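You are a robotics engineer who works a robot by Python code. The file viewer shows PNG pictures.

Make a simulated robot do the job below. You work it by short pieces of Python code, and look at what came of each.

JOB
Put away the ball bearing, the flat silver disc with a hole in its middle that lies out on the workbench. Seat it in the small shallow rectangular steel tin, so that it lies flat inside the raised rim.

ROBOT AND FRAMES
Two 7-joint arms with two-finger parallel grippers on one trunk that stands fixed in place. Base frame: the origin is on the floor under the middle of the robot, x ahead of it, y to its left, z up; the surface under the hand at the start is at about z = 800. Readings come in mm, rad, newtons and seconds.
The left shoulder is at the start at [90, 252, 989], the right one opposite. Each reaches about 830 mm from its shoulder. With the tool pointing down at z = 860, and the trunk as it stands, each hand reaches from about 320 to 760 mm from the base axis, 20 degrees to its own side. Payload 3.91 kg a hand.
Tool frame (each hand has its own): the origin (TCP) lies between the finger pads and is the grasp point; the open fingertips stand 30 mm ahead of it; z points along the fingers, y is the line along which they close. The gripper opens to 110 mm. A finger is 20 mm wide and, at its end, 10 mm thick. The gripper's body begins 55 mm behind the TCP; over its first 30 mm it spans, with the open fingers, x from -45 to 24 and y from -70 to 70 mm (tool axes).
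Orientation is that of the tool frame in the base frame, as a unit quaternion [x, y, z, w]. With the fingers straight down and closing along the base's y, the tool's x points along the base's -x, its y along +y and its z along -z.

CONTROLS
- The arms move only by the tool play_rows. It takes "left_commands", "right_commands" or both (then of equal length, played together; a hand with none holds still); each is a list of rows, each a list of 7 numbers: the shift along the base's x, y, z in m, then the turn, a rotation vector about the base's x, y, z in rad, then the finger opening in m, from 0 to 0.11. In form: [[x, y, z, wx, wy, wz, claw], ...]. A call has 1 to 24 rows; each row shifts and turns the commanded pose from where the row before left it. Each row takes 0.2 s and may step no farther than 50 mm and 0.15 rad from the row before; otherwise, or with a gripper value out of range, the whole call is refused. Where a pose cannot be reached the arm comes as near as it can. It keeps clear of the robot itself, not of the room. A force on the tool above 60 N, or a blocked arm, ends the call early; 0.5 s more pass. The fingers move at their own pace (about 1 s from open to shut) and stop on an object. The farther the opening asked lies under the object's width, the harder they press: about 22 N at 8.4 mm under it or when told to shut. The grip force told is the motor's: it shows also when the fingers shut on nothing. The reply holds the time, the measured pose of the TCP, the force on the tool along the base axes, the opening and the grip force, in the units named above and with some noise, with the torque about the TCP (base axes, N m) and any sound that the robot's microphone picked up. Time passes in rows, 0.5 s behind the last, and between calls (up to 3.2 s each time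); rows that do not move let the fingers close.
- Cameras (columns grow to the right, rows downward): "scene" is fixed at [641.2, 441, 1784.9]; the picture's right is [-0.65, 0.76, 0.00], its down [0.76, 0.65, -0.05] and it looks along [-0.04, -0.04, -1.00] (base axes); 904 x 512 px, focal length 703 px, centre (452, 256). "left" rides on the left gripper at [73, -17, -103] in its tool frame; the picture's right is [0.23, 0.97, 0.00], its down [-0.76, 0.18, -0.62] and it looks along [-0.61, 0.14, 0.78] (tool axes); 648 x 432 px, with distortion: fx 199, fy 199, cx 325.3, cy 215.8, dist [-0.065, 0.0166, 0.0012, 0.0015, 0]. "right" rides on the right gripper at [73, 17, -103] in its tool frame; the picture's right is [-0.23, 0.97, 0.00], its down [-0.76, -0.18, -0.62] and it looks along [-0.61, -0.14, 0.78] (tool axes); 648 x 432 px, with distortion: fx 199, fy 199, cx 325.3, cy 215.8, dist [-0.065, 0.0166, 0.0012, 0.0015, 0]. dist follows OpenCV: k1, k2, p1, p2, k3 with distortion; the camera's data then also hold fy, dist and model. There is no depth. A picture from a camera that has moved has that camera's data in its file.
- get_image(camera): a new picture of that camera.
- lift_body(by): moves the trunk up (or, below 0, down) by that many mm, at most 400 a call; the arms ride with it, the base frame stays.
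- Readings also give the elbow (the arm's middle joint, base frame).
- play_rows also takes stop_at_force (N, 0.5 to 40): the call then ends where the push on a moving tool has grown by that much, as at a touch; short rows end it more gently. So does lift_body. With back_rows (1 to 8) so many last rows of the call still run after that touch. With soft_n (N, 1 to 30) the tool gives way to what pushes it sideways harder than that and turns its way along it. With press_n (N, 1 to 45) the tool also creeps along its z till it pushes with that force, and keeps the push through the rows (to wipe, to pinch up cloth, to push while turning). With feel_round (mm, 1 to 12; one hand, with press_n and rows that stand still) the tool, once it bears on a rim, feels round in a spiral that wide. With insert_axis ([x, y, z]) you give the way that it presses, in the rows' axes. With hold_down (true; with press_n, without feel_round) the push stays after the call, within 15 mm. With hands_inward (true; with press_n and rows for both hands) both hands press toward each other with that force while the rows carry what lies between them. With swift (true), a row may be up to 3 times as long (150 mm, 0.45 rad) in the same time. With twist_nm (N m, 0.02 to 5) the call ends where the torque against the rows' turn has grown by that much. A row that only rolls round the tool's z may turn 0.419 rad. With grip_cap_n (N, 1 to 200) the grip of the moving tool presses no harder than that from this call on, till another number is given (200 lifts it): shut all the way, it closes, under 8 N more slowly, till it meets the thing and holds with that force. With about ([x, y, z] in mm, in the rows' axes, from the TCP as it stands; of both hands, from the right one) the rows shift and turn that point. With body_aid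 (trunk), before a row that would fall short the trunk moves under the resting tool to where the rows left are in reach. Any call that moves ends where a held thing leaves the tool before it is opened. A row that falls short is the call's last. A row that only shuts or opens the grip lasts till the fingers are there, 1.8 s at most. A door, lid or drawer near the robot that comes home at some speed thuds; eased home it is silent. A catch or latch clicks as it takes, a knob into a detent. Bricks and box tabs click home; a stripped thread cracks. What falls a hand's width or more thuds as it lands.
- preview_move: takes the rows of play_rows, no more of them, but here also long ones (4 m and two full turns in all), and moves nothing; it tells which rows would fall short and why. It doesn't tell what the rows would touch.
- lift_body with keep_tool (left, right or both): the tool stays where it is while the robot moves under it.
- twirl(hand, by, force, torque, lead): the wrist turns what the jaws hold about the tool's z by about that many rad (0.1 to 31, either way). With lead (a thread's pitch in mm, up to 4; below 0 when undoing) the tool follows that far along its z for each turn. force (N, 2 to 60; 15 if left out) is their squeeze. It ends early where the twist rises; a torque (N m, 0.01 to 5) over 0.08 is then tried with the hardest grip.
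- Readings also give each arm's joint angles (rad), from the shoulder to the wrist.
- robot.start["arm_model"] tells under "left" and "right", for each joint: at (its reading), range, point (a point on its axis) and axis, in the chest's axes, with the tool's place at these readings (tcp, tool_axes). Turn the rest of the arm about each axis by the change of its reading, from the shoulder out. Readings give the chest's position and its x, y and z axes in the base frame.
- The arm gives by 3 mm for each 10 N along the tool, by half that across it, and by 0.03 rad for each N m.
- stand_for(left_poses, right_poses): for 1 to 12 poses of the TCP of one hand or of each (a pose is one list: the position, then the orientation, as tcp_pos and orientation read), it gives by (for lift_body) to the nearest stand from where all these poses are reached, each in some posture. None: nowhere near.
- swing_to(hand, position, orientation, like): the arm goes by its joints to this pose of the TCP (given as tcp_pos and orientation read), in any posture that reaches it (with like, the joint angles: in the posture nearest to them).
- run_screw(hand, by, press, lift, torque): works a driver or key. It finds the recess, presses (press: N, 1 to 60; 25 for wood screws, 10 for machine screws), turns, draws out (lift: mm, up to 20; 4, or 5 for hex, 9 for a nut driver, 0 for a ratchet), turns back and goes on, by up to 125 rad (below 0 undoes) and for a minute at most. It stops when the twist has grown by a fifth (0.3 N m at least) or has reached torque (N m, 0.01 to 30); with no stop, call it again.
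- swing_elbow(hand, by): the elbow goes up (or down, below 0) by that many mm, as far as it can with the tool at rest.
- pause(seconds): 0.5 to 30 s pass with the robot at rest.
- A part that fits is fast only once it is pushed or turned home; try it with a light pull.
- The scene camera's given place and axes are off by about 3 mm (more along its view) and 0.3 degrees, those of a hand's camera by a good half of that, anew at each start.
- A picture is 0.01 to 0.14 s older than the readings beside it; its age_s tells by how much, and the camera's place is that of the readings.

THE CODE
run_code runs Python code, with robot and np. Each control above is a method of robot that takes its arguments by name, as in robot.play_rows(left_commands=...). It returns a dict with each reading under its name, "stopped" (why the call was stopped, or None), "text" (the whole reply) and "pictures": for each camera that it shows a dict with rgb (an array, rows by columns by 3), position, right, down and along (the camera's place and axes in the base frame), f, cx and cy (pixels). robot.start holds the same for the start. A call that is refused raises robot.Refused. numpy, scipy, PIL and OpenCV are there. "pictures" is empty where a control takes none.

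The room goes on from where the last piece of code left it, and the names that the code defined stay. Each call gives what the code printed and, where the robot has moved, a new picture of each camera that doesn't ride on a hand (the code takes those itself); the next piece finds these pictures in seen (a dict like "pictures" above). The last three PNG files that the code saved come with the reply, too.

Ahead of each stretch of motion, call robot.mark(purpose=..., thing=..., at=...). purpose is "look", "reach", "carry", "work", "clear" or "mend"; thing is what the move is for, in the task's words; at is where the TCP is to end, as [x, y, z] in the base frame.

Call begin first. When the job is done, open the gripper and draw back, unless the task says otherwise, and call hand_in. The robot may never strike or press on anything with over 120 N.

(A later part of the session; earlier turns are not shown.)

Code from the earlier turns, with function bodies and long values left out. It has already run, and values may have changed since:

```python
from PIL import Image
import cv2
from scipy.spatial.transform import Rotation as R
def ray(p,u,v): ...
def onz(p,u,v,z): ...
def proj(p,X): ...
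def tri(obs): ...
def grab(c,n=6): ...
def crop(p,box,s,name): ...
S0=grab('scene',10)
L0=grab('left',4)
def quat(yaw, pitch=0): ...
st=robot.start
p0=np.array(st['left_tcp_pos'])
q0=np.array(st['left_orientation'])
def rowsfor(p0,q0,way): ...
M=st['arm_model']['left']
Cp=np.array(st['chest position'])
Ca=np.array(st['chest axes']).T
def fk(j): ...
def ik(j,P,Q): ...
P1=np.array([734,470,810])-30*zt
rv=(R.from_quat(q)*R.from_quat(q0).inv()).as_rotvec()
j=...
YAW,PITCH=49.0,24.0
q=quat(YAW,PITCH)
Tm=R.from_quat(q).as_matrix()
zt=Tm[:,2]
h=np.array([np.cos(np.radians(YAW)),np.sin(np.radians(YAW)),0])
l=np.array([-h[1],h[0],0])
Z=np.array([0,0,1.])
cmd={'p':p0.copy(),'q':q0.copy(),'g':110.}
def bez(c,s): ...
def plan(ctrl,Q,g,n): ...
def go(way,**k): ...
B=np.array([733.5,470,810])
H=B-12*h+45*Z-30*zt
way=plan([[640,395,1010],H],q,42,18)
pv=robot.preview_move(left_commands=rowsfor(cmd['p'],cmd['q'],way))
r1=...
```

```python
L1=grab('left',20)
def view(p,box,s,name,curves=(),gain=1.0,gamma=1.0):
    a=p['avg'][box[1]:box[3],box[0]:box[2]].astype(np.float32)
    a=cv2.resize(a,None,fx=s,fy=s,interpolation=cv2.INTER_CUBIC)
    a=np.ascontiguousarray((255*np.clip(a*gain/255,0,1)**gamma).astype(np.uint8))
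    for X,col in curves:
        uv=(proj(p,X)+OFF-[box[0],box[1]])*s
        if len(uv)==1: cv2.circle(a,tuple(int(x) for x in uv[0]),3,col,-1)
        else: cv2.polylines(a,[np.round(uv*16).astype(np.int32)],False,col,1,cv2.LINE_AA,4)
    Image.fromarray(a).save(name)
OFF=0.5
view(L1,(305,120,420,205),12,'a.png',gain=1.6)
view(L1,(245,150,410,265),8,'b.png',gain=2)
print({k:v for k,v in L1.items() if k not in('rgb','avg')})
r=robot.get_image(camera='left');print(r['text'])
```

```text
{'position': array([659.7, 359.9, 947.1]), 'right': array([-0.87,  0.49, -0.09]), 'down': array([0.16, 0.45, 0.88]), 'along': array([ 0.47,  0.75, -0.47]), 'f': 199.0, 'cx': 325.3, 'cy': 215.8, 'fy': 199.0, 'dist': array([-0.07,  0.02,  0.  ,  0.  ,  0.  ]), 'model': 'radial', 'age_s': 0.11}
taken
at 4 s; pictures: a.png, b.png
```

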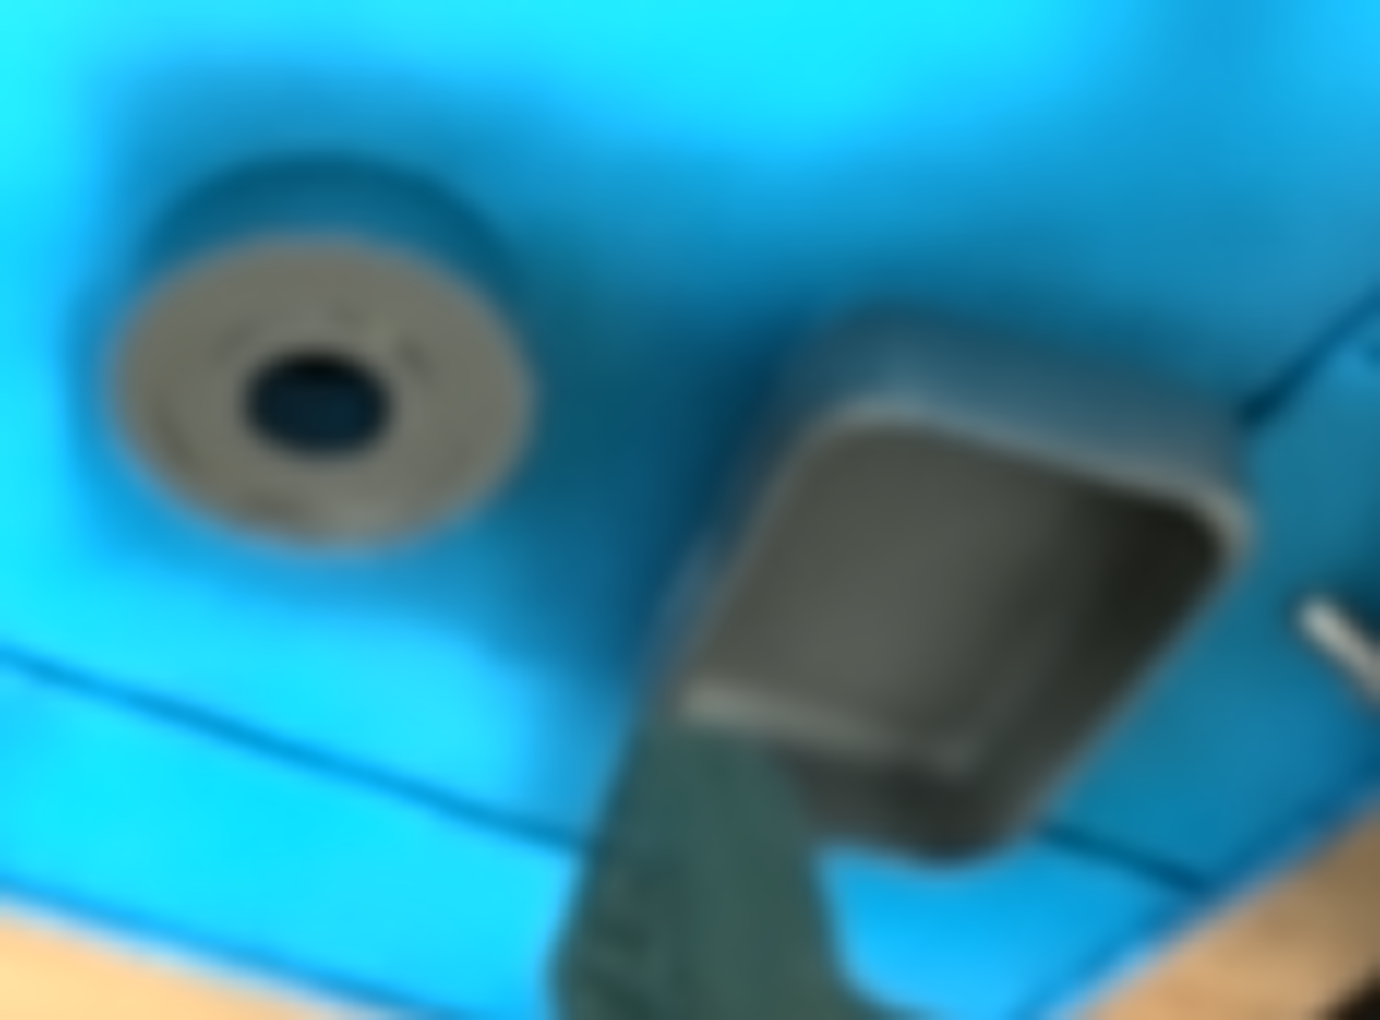

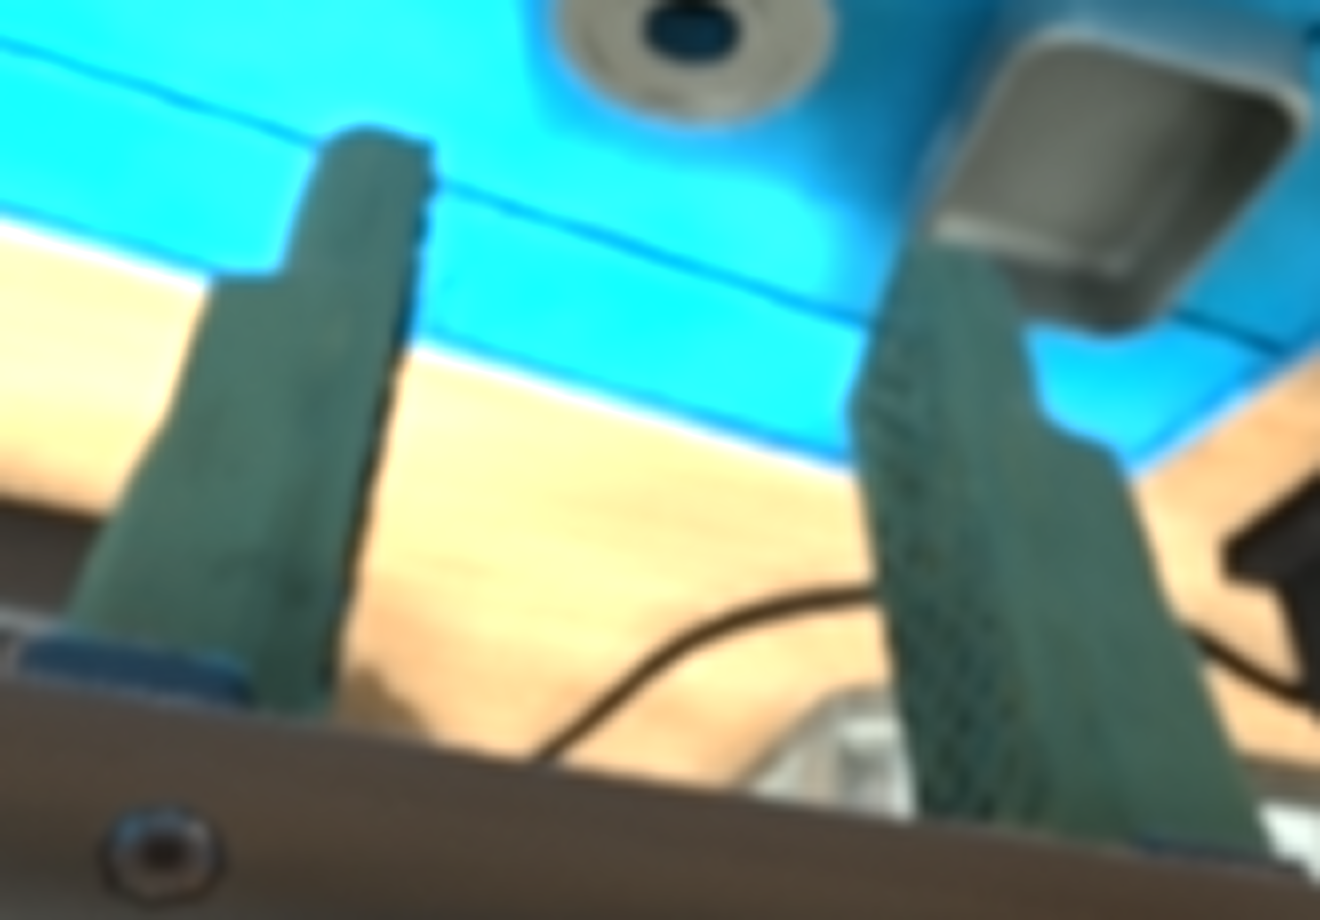

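```python
from scipy.ndimage import map_coordinates
from scipy.optimize import least_squares
def circ(c,r,n=73):
    t=np.linspace(0,2*np.pi,n);return np.array(c)+r*np.c_[np.cos(t),np.sin(t),0*t]
def rrect(c,yaw,a,b,r):
    hh=np.array([np.cos(np.radians(yaw)),np.sin(np.radians(yaw)),0]);ll=np.array([-hh[1],hh[0],0]);o=[]
    for k,(sx,sy) in enumerate([(1,1),(-1,1),(-1,-1),(1,-1)]):
        for t in np.linspace(k*np.pi/2,(k+1)*np.pi/2,8):
            o.append(np.array(c)+hh*(sx*(a/2-r)+r*np.cos(t))+ll*(sy*(b/2-r)+r*np.sin(t)))
    return np.array(o+[o[0]])
def samp(img,uv):return map_coordinates(img,[uv[:,1],uv[:,0]],order=3)
def edge_ring(p,c,r0,r1,sign,n=48,ch=0):
    img=p['avg'][...,ch];o=[]
    for t in np.linspace(0,2*np.pi,n,endpoint=False):
        rr=np.arange(r0,r1,.05);uv=np.array(c)+rr[:,None]*[np.cos(t),np.sin(t)]
        g=sign*np.gradient(samp(img,uv));i=g.argmax();w=np.clip(g-0.5*g[i],0,None)*(abs(rr-rr[i])<2.5);o.append((uv*w[:,None]).sum(0)/w.sum())
    return np.array(o)
def fitc(p,uv,z):
    X=np.array([onz(p,u,v,z) for u,v in uv])[:,:2]
    f=least_squares(lambda a:np.linalg.norm(X-a[:2],axis=1)-a[2],list(X.mean(0))+[10],loss='soft_l1',f_scale=.2)
    return f.x,f.fun.std()
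eS=edge_ring(S0,(423.9,358.4),8,15,-1);iS=edge_ring(S0,(423.9,358.4),2,7,1)
eL=edge_ring(L1,(331.2,152.5),9,22,-1);iL=edge_ring(L1,(331,153.2),2,9,1)
for z in(805,808,811,814):
    print(z,fitc(S0,eS,z),fitc(S0,iS,z),'\n   ',fitc(L1,eL,z),fitc(L1,iL,z))
# tin rim ridge in scene
def sd(X,a):
    hh=np.array([np.cos(np.radians(a[2])),np.sin(np.radians(a[2]))]);ll=np.array([-hh[1],hh[0]])
    d=X[:,:2]-a[:2];qq=np.c_[abs(d@hh)-a[3]/2+a[5],abs(d@ll)-a[4]/2+a[5]]
    return np.linalg.norm(np.maximum(qq,0),axis=1)+np.minimum(qq.max(1),0)-a[5]
def dense(C,step=1.5):
    s=np.r_[0,np.cumsum(np.linalg.norm(np.diff(C,axis=0),axis=1))];t=np.arange(0,s[-1],step)
    D=np.c_[[np.interp(t,s,C[:,k]) for k in range(3)]].T
    T=np.roll(D,-1,0)-np.roll(D,1,0);N=np.c_[T[:,1],-T[:,0],0*T[:,0]];return D,N/np.linalg.norm(N,axis=1)[:,None]
a=np.array([699.4,509.2,49,50,34.5,6]);zr=815
for it in range(3):
    D,N=dense(rrect([a[0],a[1],zr],*a[2:]));o=[];tt=np.arange(-1.6,1.6,.05)
    for d,n_ in zip(D,N):
        v=samp(S0['avg'][...,0],proj(S0,d+tt[:,None]*n_));o.append(d+tt[v.argmax()]*n_)
    o=np.array(o);f=least_squares(lambda a:sd(o,a),a,loss='soft_l1',f_scale=.3);a=f.x
print('tin ridge',a,f.fun.std());tinS=a.copy()
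tt=np.arange(-6,4.1,.5)
pr=np.array([samp(S0['avg'][...,0],proj(S0,d+tt[:,None]*n_)) for d,n_ in zip(D,N)])
print(tt)
for nm,dd in(('h+',h),('h-',-h),('l+',l),('l-',-l)):print(nm,pr[N@dd>.98].mean(0).round())
```

```text
805 (array([734.52, 469.54,  16.18]), np.float64(0.2032946084632208)) (array([734.39, 469.44,   5.74]), np.float64(0.10074548089049808)) 
    (array([734.36, 478.42,  17.49]), np.float64(0.20096506623941038)) (array([734.15, 478.32,   5.61]), np.float64(0.12621623910716645))
808 (array([734.24, 469.45,  16.13]), np.float64(0.202671478319178)) (array([734.1 , 469.35,   5.72]), np.float64(0.10043691555645332)) 
    (array([732.79, 475.92,  17.12]), np.float64(0.19671775489369128)) (array([732.57, 475.82,   5.49]), np.float64(0.12354683089874526))
811 (array([733.95, 469.37,  16.08]), np.float64(0.20204835301009774)) (array([733.82, 469.26,   5.7 ]), np.float64(0.1001283518007329)) 
    (array([731.21, 473.42,  16.75]), np.float64(0.19247081523721243)) (array([731.  , 473.32,   5.37]), np.float64(0.12087769459424717))
814 (array([733.67, 469.28,  16.03]), np.float64(0.20142523206233423)) (array([733.53, 469.18,   5.69]), np.float64(0.09981978862314075)) 
    (array([729.63, 470.91,  16.38]), np.float64(0.18822422794275)) (array([729.43, 470.82,   5.26]), np.float64(0.11820882458292864))
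tin ridge [699.72 508.95  49.88  48.31  34.03   7.07] 0.20660197513875375
[-6.  -5.5 -5.  -4.5 -4.  -3.5 -3.  -2.5 -2.  -1.5 -1.  -0.5  0.   0.5  1.   1.5  2.   2.5  3.   3.5  4. ]
h+ [131. 133. 133. 129. 123. 112.  93.  67.  45.  43.  66.  95. 108.  94.  65.  40.  28.  25.  24.  22.  20.]
h- [ 76.  76.  75.  73.  66.  56.  41.  27.  21.  33.  62.  94. 108.  97.  74.  55.  47.  47.  46.  42.  39.]
l+ [121. 119. 118. 118. 118. 114. 103.  85.  68.  63.  74.  93. 102.  92.  66.  42.  29.  27.  30.  31.  29.]
l- [97. 97. 96. 92. 85. 73. 55. 37. 28. 37. 60. 85. 95. 87. 70. 54. 45. 42. 39. 37. 36.]
at 4 s; pictures: none, as the robot has not moved
```

```python
CAMP=np.array([73,-17,-103.])
_T0=R.from_quat(st['left_orientation']).as_matrix()
CR=_T0.T@np.c_[L0['right'],L0['down'],L0['along']];CP=_T0.T@(L0['position']-p0)
_T1=R.from_quat(r1['left_orientation']).as_matrix()
CR1=_T1.T@np.c_[L1['right'],L1['down'],L1['along']];CP1=_T1.T@(L1['position']-np.array(r1['left_tcp_pos']))
np.set_printoptions(precision=3)
print(CR,CP,CR1,CP1,r1['left_orientation'],r1['left_tcp_pos'])
def tool(p):
    T=np.c_[p['right'],p['down'],p['along']]@CR.T;return p['position']-T@CP,T
def fingers(p,g):
    P,T=tool(p);o=[]
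    for s in(1,-1):
        y=s*g/2;y2=s*(g/2+10)
        o.append((P+np.array([[10,y,-30],[10,y,30],[-10,y,30],[-10,y,-30]])@T.T,(255,255,0)))
        o.append((P+np.array([[10,y,30],[10,y2,30],[10,y2,0]])@T.T,(255,128,0)))
    return o
print(tool(L1)[0])
Bc=np.array([730.1,471.7,813])
Tc=np.array([tinS[0]-3.6,tinS[1]+2.4,817])
cur=[(circ(Bc,16),(255,0,0)),(circ(Bc-10*Z,16),(255,0,255)),(rrect(Tc,*tinS[2:]),(255,0,0)),(rrect(Tc-14*Z,*tinS[2:]),(255,0,255))]+fingers(L1,42.3)
view(L1,(305,120,420,205),12,'a.png',cur,gain=1.6)
view(L1,(245,150,410,265),8,'b.png',cur,gain=2)
view(L0,(170,140,470,280),5,'c.png',fingers(L0,110),gain=1.3)
```

```text
[[ 0.227 -0.76  -0.609]
 [ 0.974  0.177  0.142]
 [-0.    -0.625  0.78 ]] [  72.14   -16.356 -103.256] [[ 0.228 -0.761 -0.607]
 [ 0.974  0.179  0.141]
 [ 0.001 -0.623  0.782]] [  72.275  -16.769 -105.329] [-0.403, 0.891, 0.088, 0.188] [718.6, 453.0, 880.3]
[718.267 451.84  881.9  ]
at 4 s; pictures: a.png, b.png, c.png
```

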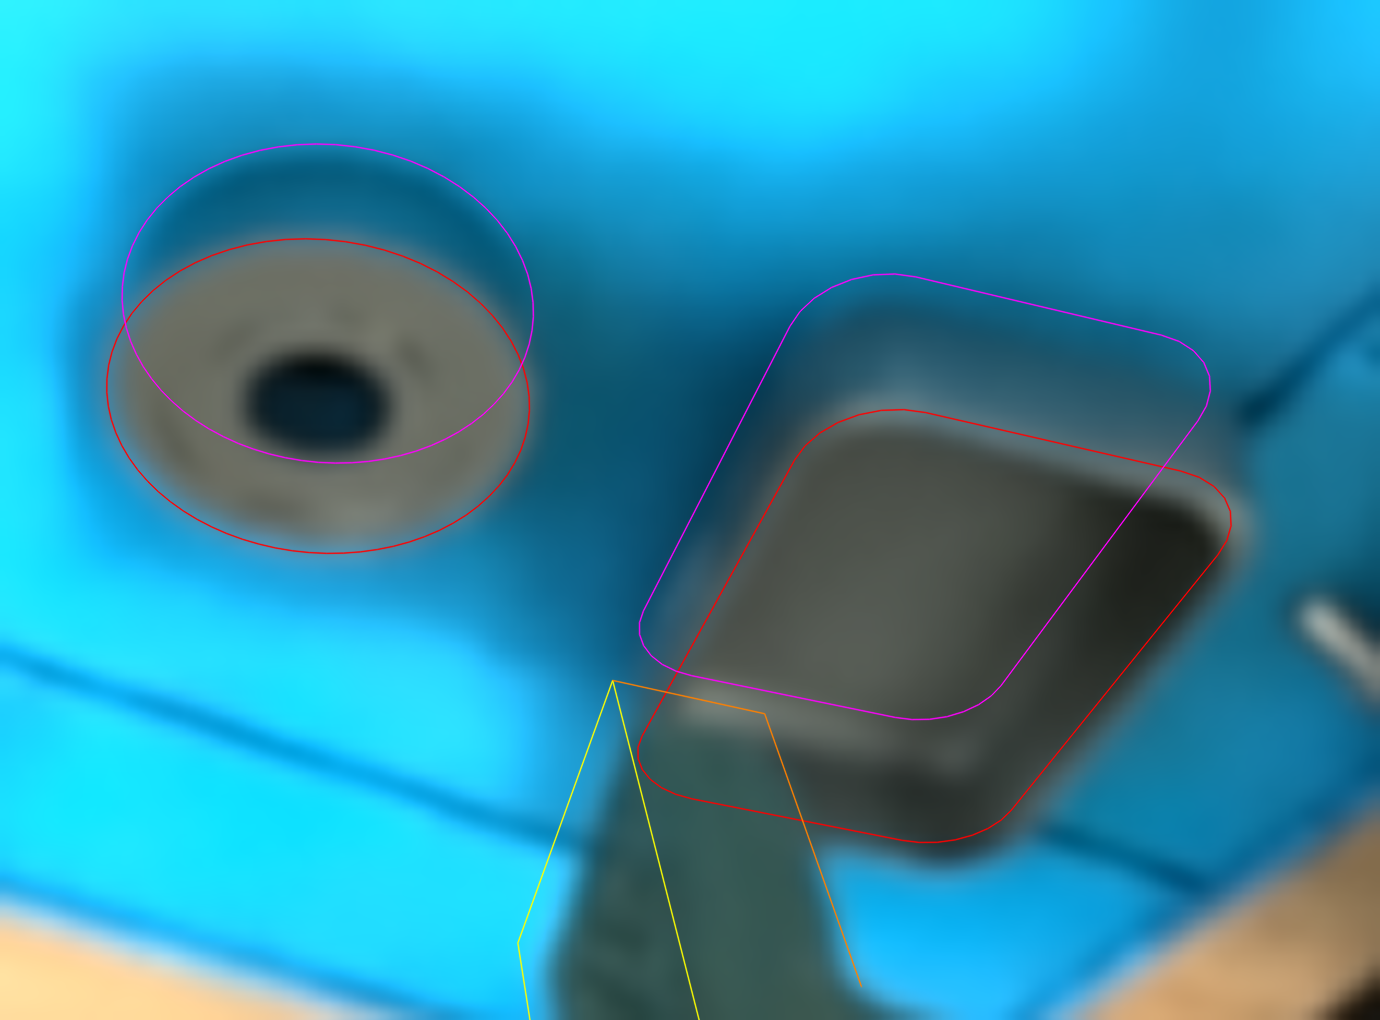

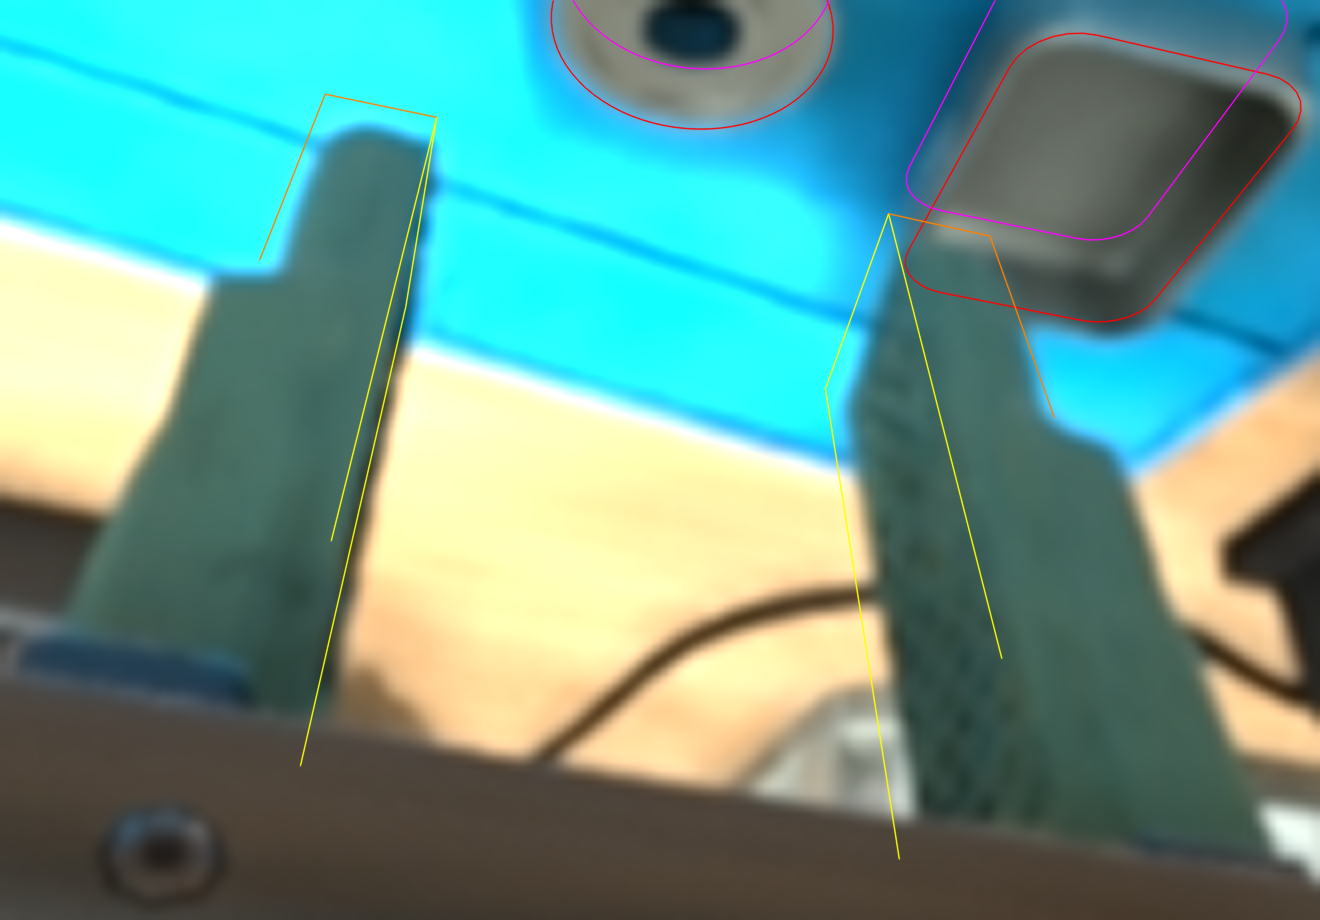

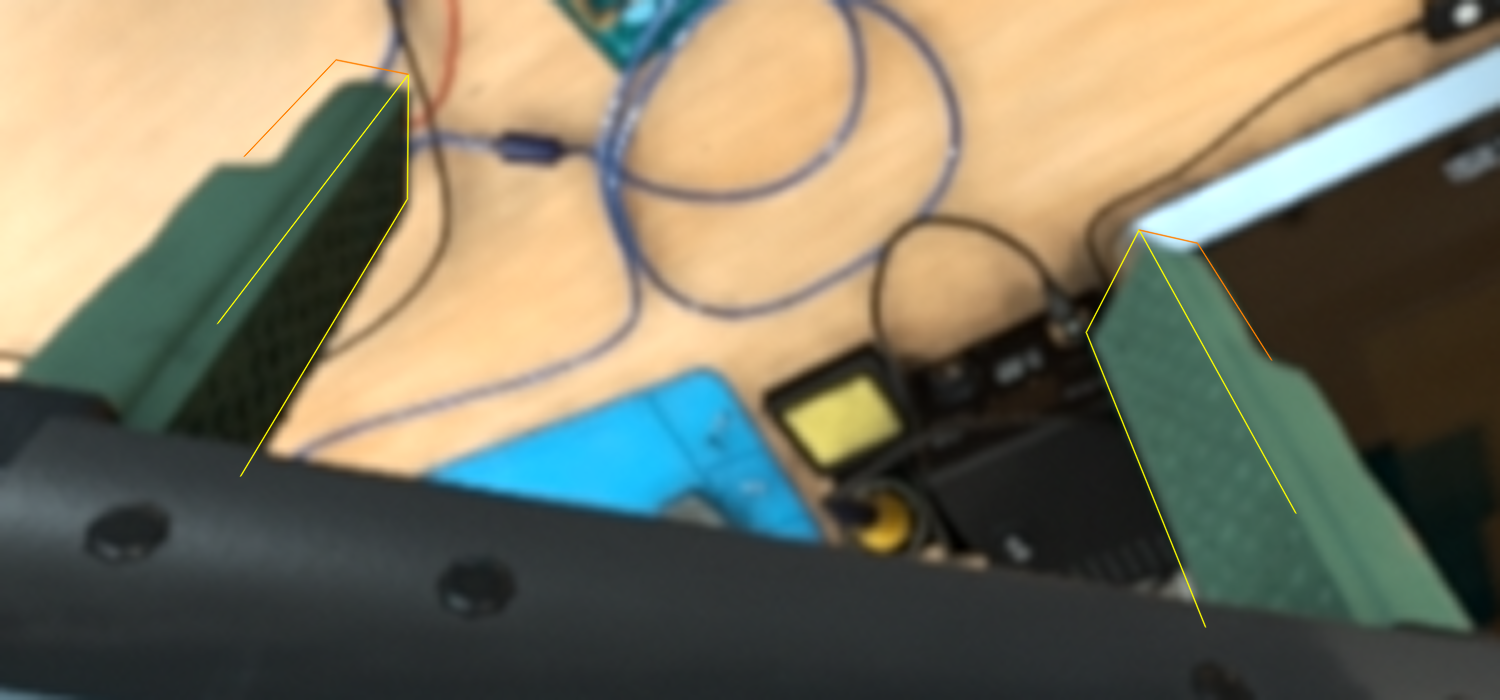

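```python
U,_,Vt=np.linalg.svd(CR);CR=U@Vt
def toolcam(p,c):
    Rm=R.from_rotvec(np.radians(c[3:6])).as_matrix()@CR
    d=dict(p);d.update(position=CP+c[:3],right=Rm[:,0],down=Rm[:,1],along=Rm[:,2]);return d
def corr(p,c):
    P,T=tool(p);d=toolcam(p,c)
    d.update(position=P+T@d['position'],right=T@d['right'],down=T@d['down'],along=T@d['along']);return d
def lin(p):
    if 'lin' not in p:p['lin']=(p['avg']/255)
    return p['lin']
def edge_at(p,uv,n_,w=4):
    tt=np.arange(-w,w+.01,.1);pts=uv+tt[:,None]*n_
    g=np.linalg.norm([np.gradient(samp(lin(p)[...,k],pts)) for k in range(3)],axis=0);i=g.argmax()
    ww=np.clip(g-.6*g[i],0,None)*(abs(tt-tt[i])<2.5)
    return (pts*ww[:,None]).sum(0)/ww.sum(),g[i]*10
def seg(kind,s,g,w,zt_,dg):
    y=s*(g+dg)/2
    if kind=='far':return np.array([[-w,y,zt_-5],[-w,y,-12]])
    if kind=='tip':return np.array([[w-4,y,zt_],[-w+4,y,zt_]])
    if kind=='end':return np.array([[w,y+s*2,zt_],[w,y+s*5,zt_]])
cal=np.array([1.5,-1.2,1,0,0,0,10,30,0.])
for it in range(2):
    E=[]
    for p,g in((L0,110),(L1,42.3)):
        for s in(1,-1):
            for kind,n in(('far',8),('tip',4),('end',2)):
                A=seg(kind,s,g,*cal[6:]);uv=proj(toolcam(p,cal),np.linspace(A[0],A[1],n));t=uv[-1]-uv[0];n_=np.array([t[1],-t[0]])/np.linalg.norm(t)
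                for x in uv:
                    e,gm=edge_at(p,x,n_,3)
                    if gm>.04:E.append((p,g,s,kind,e))
    def res(c):
        o=[]
        for p,g,s,kind,e in E:
            d=toolcam(p,c);A=seg(kind,s,g,*c[6:])-d['position'];n_=np.cross(A[0],A[1]);o.append(199*ray(d,*e)@n_/np.linalg.norm(n_)/.4)
        return np.r_[o,c[:3]/2,c[3:6]/.25,(c[6]-10)/.7,(c[7]-30)/.5,c[8]/.5]
    f=least_squares(res,cal,loss='soft_l1',diff_step=None,x_scale=1.0,jac='3-point');cal=f.x
    print(cal,len(E),f.fun[:len(E)].std()*.4)
print((f.fun*.4).round(1))
L1c=corr(L1,cal)
for z in(811,813,815,817):print(z,fitc(L1c,eL,z),fitc(L1c,iL,z))
```

```text
[ 1.219 -3.255  0.726 -0.604  0.026 -0.383  9.741 29.957  1.262] 55 0.35395813145191235
[ 1.24  -3.289  0.674 -0.606  0.019 -0.396  9.745 29.96   1.262] 55 0.3646991560286894
[ 0.3  0.3  0.3  0.3  0.4  0.4  0.3  0.3 -0.1  1.   0.4  0.3 -0.8 -0.2  0.   0.3  0.2  0.3  0.5  0.3 -0.8  0.6  0.2  0.3 -0.   0.2 -0.6  0.  -0.5 -0.1 -0.4
 -0.4 -0.4 -0.2 -0.2 -0.1 -0.1 -0.1 -0.3 -0.5 -0.5 -0.4 -0.1 -0.2 -0.2  0.1 -0.2  0.1  0.  -0.2 -0.1 -0.1 -0.3 -0.6 -0.2  0.2 -0.7  0.1 -1.   0.  -0.6 -0.1
 -0.   1. ]
811 (array([730.636, 471.076,  16.626]), np.float64(0.17788964173646993)) (array([730.45 , 470.977,   5.336]), np.float64(0.11865017138073414))
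813 (array([729.613, 469.387,  16.38 ]), np.float64(0.17524258255113379)) (array([729.43 , 469.289,   5.257]), np.float64(0.11689077131542866))
815 (array([728.59 , 467.699,  16.134]), np.float64(0.1725958286293618)) (array([728.409, 467.602,   5.178]), np.float64(0.11513142702871104))
817 (array([727.567, 466.01 ,  15.888]), np.float64(0.1699493975745798)) (array([727.389, 465.914,   5.099]), np.float64(0.11337213483884778))
at 4 s; pictures: none, as the robot has not moved
```

```python
corner=Tm@np.array([10,0,30.])
B=np.array([729.5,469.3,813])
G=B-1.5*h+8*Z-corner
robot.mark(purpose='reach',thing='ball bearing',at=list(G-12.5*Z))
r2=go(plan([G+14*Z,G],q,42,6))
L2=grab('left',20);L2c=corr(L2,cal)
print(tool(L2)[0])
c2=proj(L2c,B)[0];print(c2)
e2=edge_ring(L2,c2,10,27,-1);i2=edge_ring(L2,c2,2,11,1)
for z in(809,811,813,815,817):print(z,fitc(L1c,eL,z)[0],fitc(L1c,iL,z)[0],fitc(L2c,e2,z),fitc(L2c,i2,z)[0])
def fing(p,g):return fingers(p,g)
view(L2c,(270,125,430,225),9,'a.png',[(circ(B,16),(255,0,0)),(circ(B-10*Z,16),(255,0,255))]+fingers(L2,42.3),gain=1.7)
```

```text
t: 5.5
left_tcp_pos: [726.9, 465.5, 851.5]
left_orientation: [-0.403, 0.891, 0.088, 0.188]
left_ft_force: [0.1, 0.4, 0.4]
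left_torque: [-0.02, -0.01, 0.01]
left_finger_gap: 42.3
left_grip_force: 0.0
left_joint angles: [-0.627, 2.548, 0.918, 0.843, 1.712, -1.192, 1.072]
left_elbow: [371.3, 417.2, 1062.6]
right_tcp_pos: [423.3, 84.6, 1134.0]
right_orientation: [-0.001, 1.0, 0.0, 0.0]
right_ft_force: [0.0, 0.2, 0.8]
right_torque: [0.04, -0.01, 0.0]
right_finger_gap: 110.2
right_grip_force: 0.1
right_joint angles: [2.805, -0.133, -1.258, 1.079, -1.107, 2.011, -1.731]
right_elbow: [353.6, -177.7, 1180.6]
left joints allow a turn about the tool's z of: [4.014, -1.92]
trunk travel left (down, up): [-248.0, 266.0]
chest position: [73.4, 0.0, 1001.5]
chest axes: [[0.8058, 0.0, -0.5922], [0.0, 1.0, 0.0], [0.5922, 0.0, 0.8058]]
cmd [726.504 465.854 852.474] err [ 0.396 -0.354 -0.974] [ 0.174  0.25  -0.261]
[727.12  465.461 851.859]
[330.327 166.497]
809 [731.659 472.765  16.873] [731.47  472.665   5.415] (array([730.805, 472.047,  16.834]), np.float64(4.17893484651126)) [730.682 471.955   5.53 ]
811 [730.636 471.076  16.626] [730.45  470.977   5.336] (array([729.679, 470.156,  16.52 ]), np.float64(4.1008322479176105)) [729.558 470.065   5.427]
813 [729.613 469.387  16.38 ] [729.43  469.289   5.257] (array([728.552, 468.264,  16.205]), np.float64(4.022729588204816)) [728.434 468.175   5.323]
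815 [728.59  467.699  16.134] [728.409 467.602   5.178] (array([727.426, 466.373,  15.891]), np.float64(3.944626836925185)) [727.31  466.285   5.22 ]
817 [727.567 466.01   15.888] [727.389 465.914   5.099] (array([726.3  , 464.482,  15.577]), np.float64(3.8665239032765255)) [726.185 464.395   5.117]
at 6 s; pictures: scene, a.png
```

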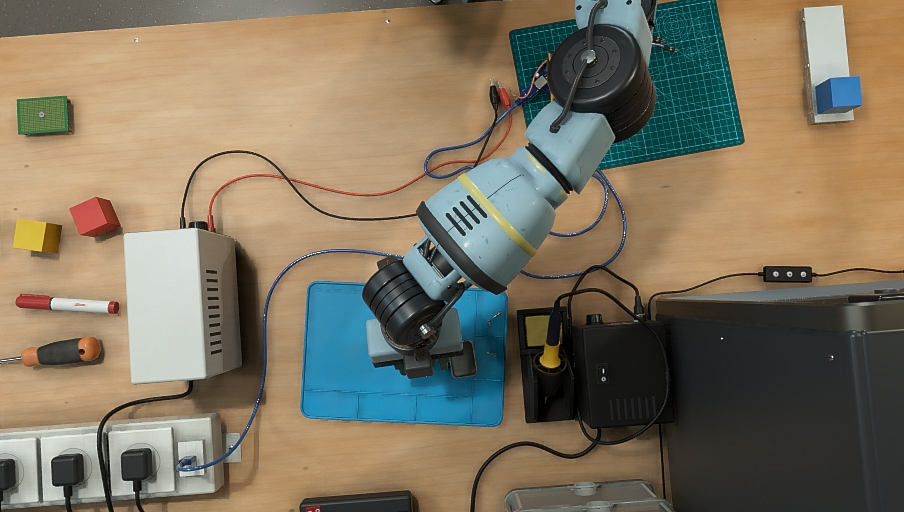

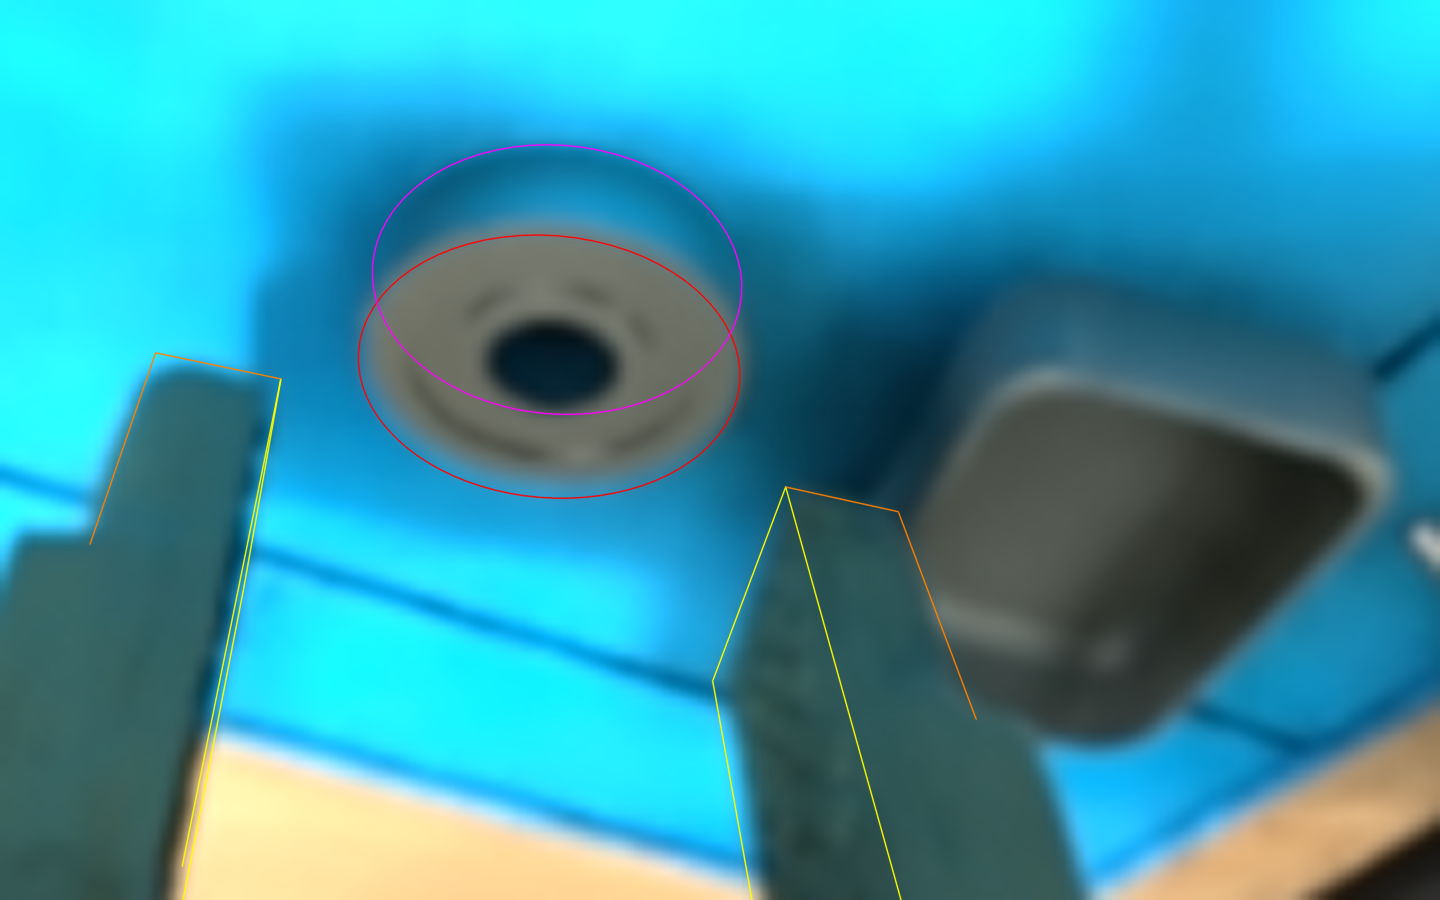

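```python
def top(p,c,z,hr,lr,s,gain=1):
    hh=np.arange(hr[0],hr[1],1/s);ll=np.arange(lr[0],lr[1],1/s)
    X=np.array([c[0],c[1],z])+hh[:,None,None]*h+ll[None,:,None]*l
    uv=proj(p,X.reshape(-1,3)).reshape(len(hh),len(ll),2).astype(np.float32)
    return np.clip(cv2.remap(p['avg'].astype(np.float32),uv[...,0],uv[...,1],cv2.INTER_CUBIC)*gain,0,255).astype(np.uint8)
def grid(a,s,hr,lr,step=20):
    a=a.copy()
    for x in range(lr[0]//step*step,lr[1],step):
        for y in range(hr[0]//step*step,hr[1],step):
            cv2.circle(a,(int((x-lr[0])*s),int((y-hr[0])*s)),1,(255,0,0),-1)
    return a
hr,lr=(-125,125),(-175,140)
Image.fromarray(grid(top(S0,[733.8,469.3],803,hr,lr,4),4,hr,lr)).save('a.png')
Image.fromarray(grid(top(L2c,[728.5,468.2],803,hr,lr,4,1.2),4,hr,lr)).save('b.png')
# edge fits in linear light
def linp(p):
    d=dict(p);d['avg']=255*(p['avg']/255)**2.2;return d
for p,c,r in((S0,(423.9,358.4),(8,15,2,7)),(L1c,(331.2,152.8),(9,22,2,9)),(L2c,(331,164),(10,25,2,11))):
    e=edge_ring(linp(p),c,r[0],r[1],-1);i=edge_ring(linp(p),c,r[2],r[3],1)
    for z in(811,813):print(z,fitc(p,e,z),fitc(p,i,z))
```

```text
811 (array([733.881, 469.394,  15.901]), np.float64(0.20518740457827891)) (array([733.764, 469.296,   5.883]), np.float64(0.14227529490434576))
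813 (array([733.69 , 469.335,  15.869]), np.float64(0.20476580703545122)) (array([733.573, 469.238,   5.87 ]), np.float64(0.14198304971623946))
811 (array([730.481, 471.008,  15.879]), np.float64(0.20059040759883814)) (array([730.477, 471.016,   5.978]), np.float64(0.05902265453987715))
813 (array([729.461, 469.32 ,  15.644]), np.float64(0.1975826895738175)) (array([729.456, 469.328,   5.89 ]), np.float64(0.058147299116270326))
811 (array([729.464, 469.925,  15.738]), np.float64(1.5385626802785184)) (array([729.586, 470.054,   5.974]), np.float64(0.0630885437562038))
813 (array([728.341, 468.037,  15.438]), np.float64(1.5089538561827716)) (array([728.461, 468.164,   5.861]), np.float64(0.06188490467412454))
at 6 s; pictures: a.png, b.png
```

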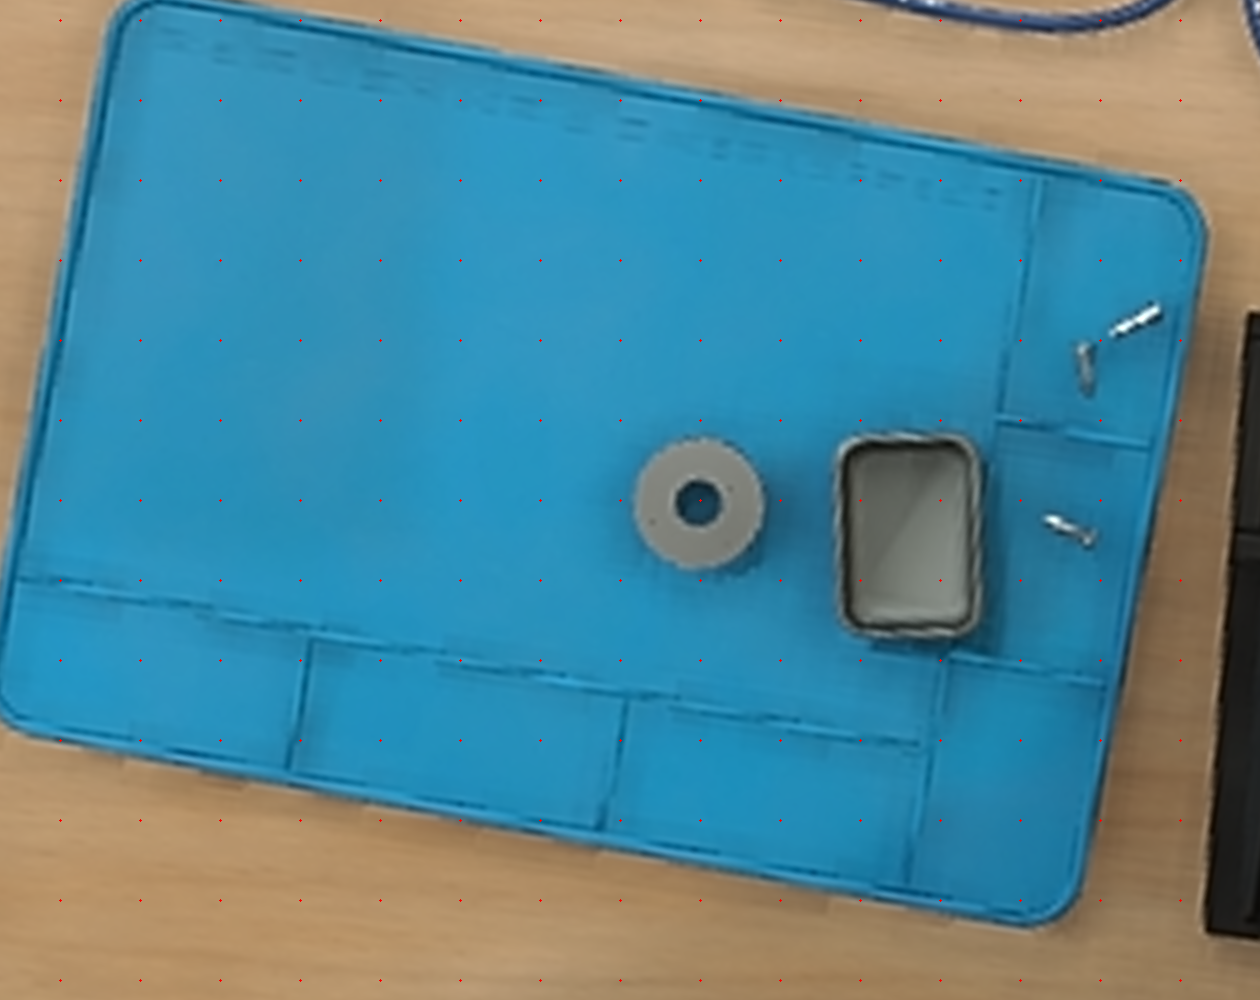

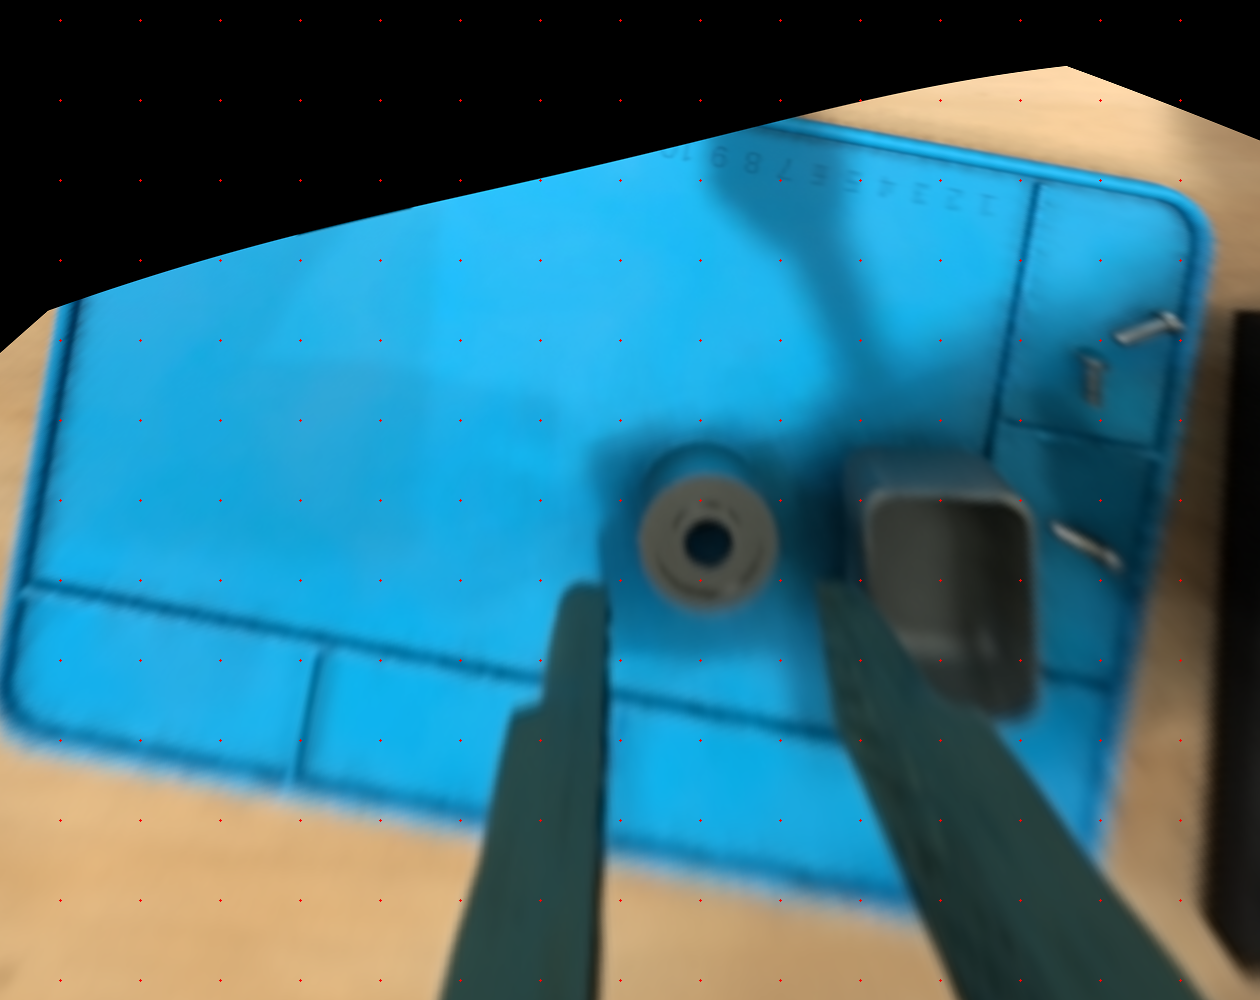

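```python
B=np.array([729.2,469.4,811.7])
P,T=tool(L2);cnow=P+T@[10,0,30]
d=(B-1.5*h-4.7*Z)-cnow;print(cnow,d)
G=cmd['p']+d
robot.mark(purpose='reach',thing='ball bearing',at=list(G))
way=[(p_,q_,38) for p_,q_,g_ in plan([G],q,38,5)]
r3=go(way)
L3=grab('left',15);L3c=corr(L3,cal)
P,T=tool(L3);print(P,P+T@[10,0,30])
c3=proj(L3c,B)[0];i3=edge_ring(linp(L3),c3,2,12,1)
for z in(810,811.7,813):print(z,fitc(L3c,i3,z))
view(L3c,(270,135,430,235),9,'a.png',[(circ(B,16),(255,0,0)),(circ(B-10*Z,16),(255,0,255))]+fingers(L3,r3['left_finger_gap']),gain=1.9)
```

```text
[728.972 467.753 820.374] [ -0.756   0.515 -13.374]
t: 6.7
left_tcp_pos: [726.1, 467.4, 839.4]
left_orientation: [-0.407, 0.889, 0.089, 0.188]
left_ft_force: [-0.7, 0.5, 0.0]
left_torque: [-0.01, -0.01, 0.0]
left_finger_gap: 38.5
left_grip_force: 0.0
left_joint angles: [-0.644, 2.546, 0.911, 0.848, 1.707, -1.173, 1.093]
left_elbow: [371.8, 420.7, 1057.5]
right_tcp_pos: [423.3, 84.6, 1134.0]
right_orientation: [-0.001, 1.0, 0.0, 0.0]
right_ft_force: [0.2, 0.1, 0.1]
right_torque: [0.0, 0.04, -0.02]
right_finger_gap: 110.2
right_grip_force: 0.1
right_joint angles: [2.805, -0.133, -1.258, 1.079, -1.107, 2.011, -1.731]
right_elbow: [353.6, -177.7, 1180.6]
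left joints allow a turn about the tool's z of: [4.014, -1.92]
trunk travel left (down, up): [-248.0, 266.0]
chest position: [73.4, 0.0, 1001.5]
chest axes: [[0.8058, 0.0, -0.5922], [0.0, 1.0, 0.0], [0.5922, 0.0, 0.8058]]
cmd [725.748 466.368 839.099] err [0.352 1.032 0.301] [0.209 0.214 0.262]
[725.802 466.807 838.019] [727.673 469.145 806.538]
810 (array([728.718, 470.682,   6.066]), np.float64(0.07919038438367276))
811.7 (array([727.629, 468.855,   5.954]), np.float64(0.07772743538454599))
813 (array([726.796, 467.457,   5.868]), np.float64(0.0766087422753342))
at 7 s; pictures: scene, a.png
```

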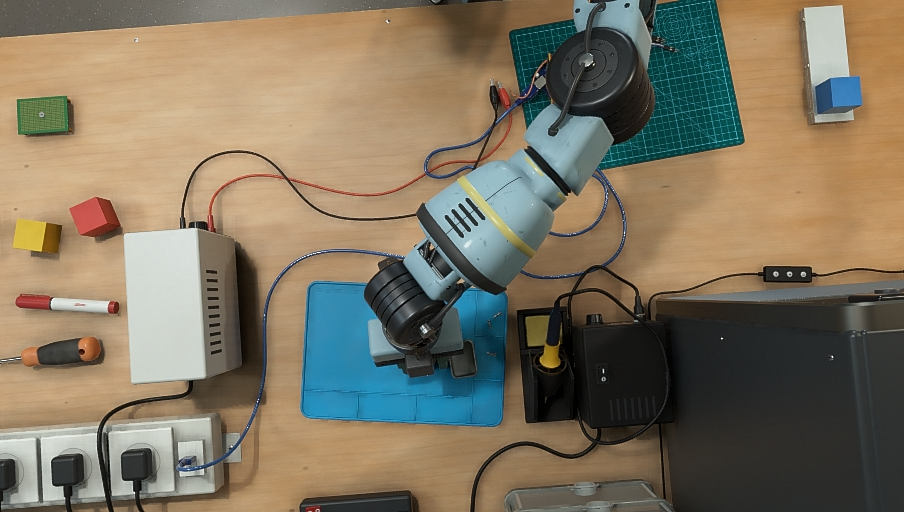

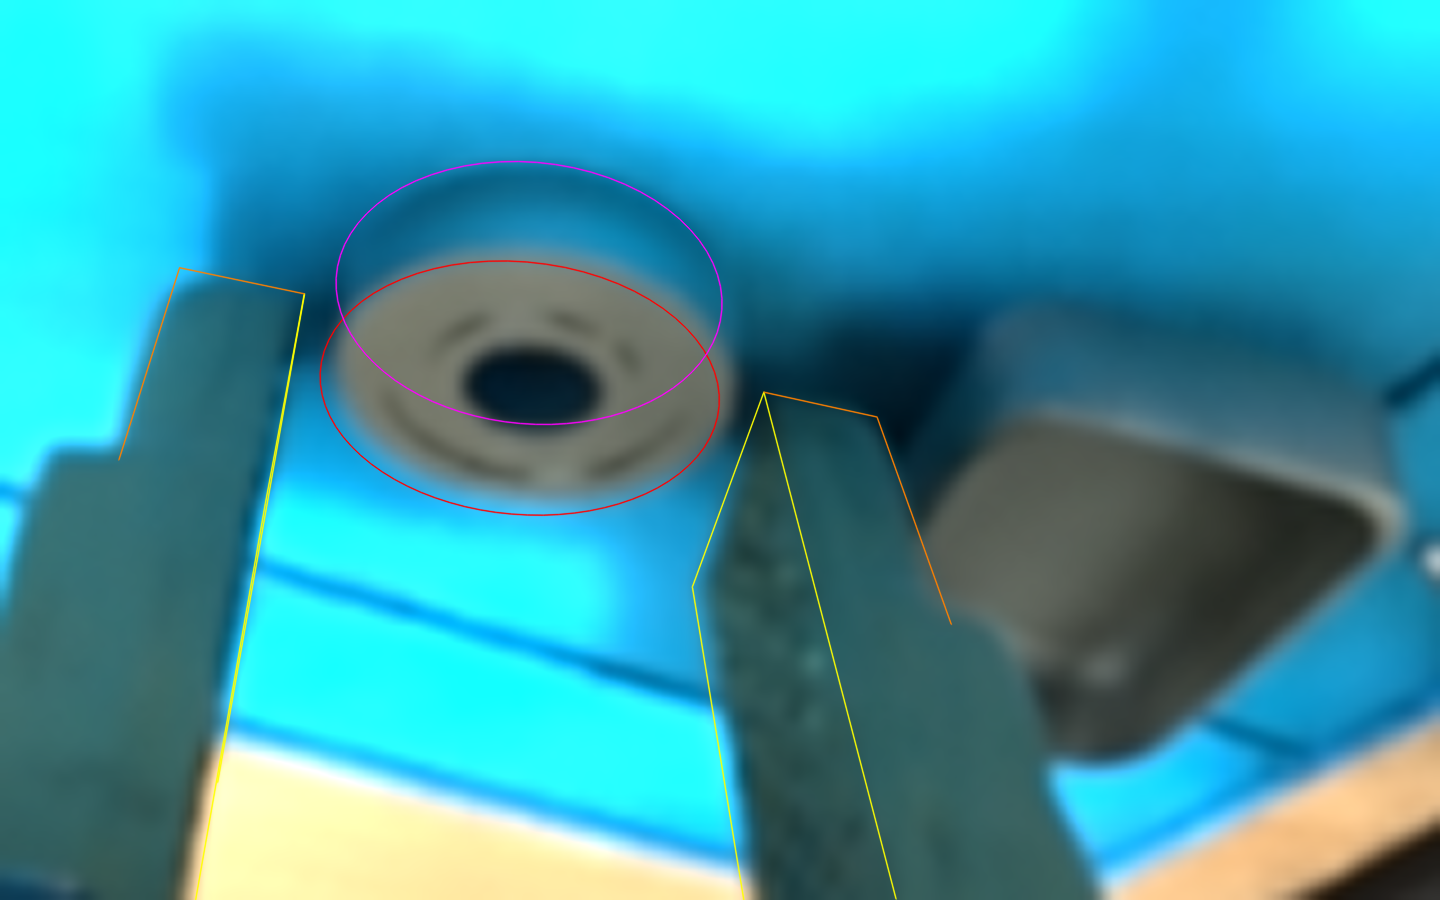

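```python
for i in range(3):
    rr=robot.get_image(camera='left');print(rr.keys() if i==0 else '',tool(rr['pictures']['left'])[0])
from scipy.ndimage import gaussian_filter
def feat(p,s):
    a=np.log(p['avg']+15);return [gaussian_filter(a[...,k],s)-gaussian_filter(a[...,k],s+2.5) for k in(0,2)]
def moved(p,x):
    P,T=tool(p);Q=R.from_rotvec(np.radians(x[3:])).as_matrix();c=P+T@[10,0,30]
    d=dict(p);d.update(position=c+Q@(p['position']-c)+x[:3],right=Q@p['right'],down=Q@p['down'],along=Q@p['along']);return d
def visible(p,X):
    uv=proj(p,X);u,v=uv.T;D=X-p['position'];c=D@p['along']/np.linalg.norm(D,axis=1)
    return (c>.5)&(u>8)&(u<640)&(v>8)&(v<215+(u-180)*.14)&~((u>240)&(u<415)&(v>145))
def register(p,ref):
    hh,ll=np.meshgrid(np.arange(-130,115,1.),np.arange(-180,135,1.));hh=hh.ravel();ll=ll.ravel()
    X=np.array([728.5,468.2,803.3])+hh[:,None]*h+ll[:,None]*l
    a_=np.radians(10.2);U_=(ll+24)*np.cos(a_)+(hh+10)*np.sin(a_);V_=-(ll+24)*np.sin(a_)+(hh+10)*np.cos(a_)
    m=(abs(U_)<144)&(abs(V_)<100)&~((ll>-45)&(ll<100)&(hh>-32)&(hh<70))
    m&=visible(ref,X)&visible(corr(p,cal),X);X=X[m];x=np.zeros(6)
    for s in(2,1):
        fr=feat(ref,s);fp=feat(p,s);uv=proj(ref,X);vr=np.concatenate([map_coordinates(f_,[uv[:,1],uv[:,0]],order=1) for f_ in fr])
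        def res(y):
            uv=proj(corr(moved(p,y-10),cal),X);return np.r_[np.concatenate([map_coordinates(f_,[uv[:,1],uv[:,0]],order=1) for f_ in fp])-vr,(y[3:]-10)*1.5]
        f=least_squares(res,x+10,diff_step=1e-3,loss='soft_l1',f_scale=.05);x=f.x-10
    print('reg',x,f.fun.std(),vr.std());return moved(p,x)
L1r=register(L1,L2c);L3r=register(L3,L2c)
i1=edge_ring(linp(L1),(331.2,152.8),2,9,1);i2=edge_ring(linp(L2),(331,164),2,11,1)
for z in(810,811.7,813):print(z,fitc(corr(L1r,cal),i1,z)[0],fitc(L2c,i2,z)[0],fitc(corr(L3r,cal),i3,z)[0])
P,T=tool(L3r);print(P,P+T@[10,0,30])
```

```text
dict_keys(['stopped', 'text', 'taken', 'pictures']) [725.802 466.807 838.019]
 [725.802 466.807 838.019]
 [725.802 466.807 838.019]
reg [-0.594 -0.731 -0.338  0.166  0.076  0.   ] 0.022776058508303637 0.08875185971998725
reg [ 0.746 -0.665  1.119 -0.039  0.008  0.109] 0.015961695603026526 0.09033616171351062
810 [730.186 470.99    6.015] [730.148 470.998   6.031] [730.174 471.222   6.136]
811.7 [729.319 469.548   5.94 ] [729.192 469.392   5.935] [729.09  469.395   6.024]
813 [728.657 468.445   5.882] [728.461 468.164   5.861] [728.26  467.998   5.939]
[726.556 466.16  839.14 ] [728.418 468.48  807.657]
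at 7 s; pictures: none, as the robot has not moved
```

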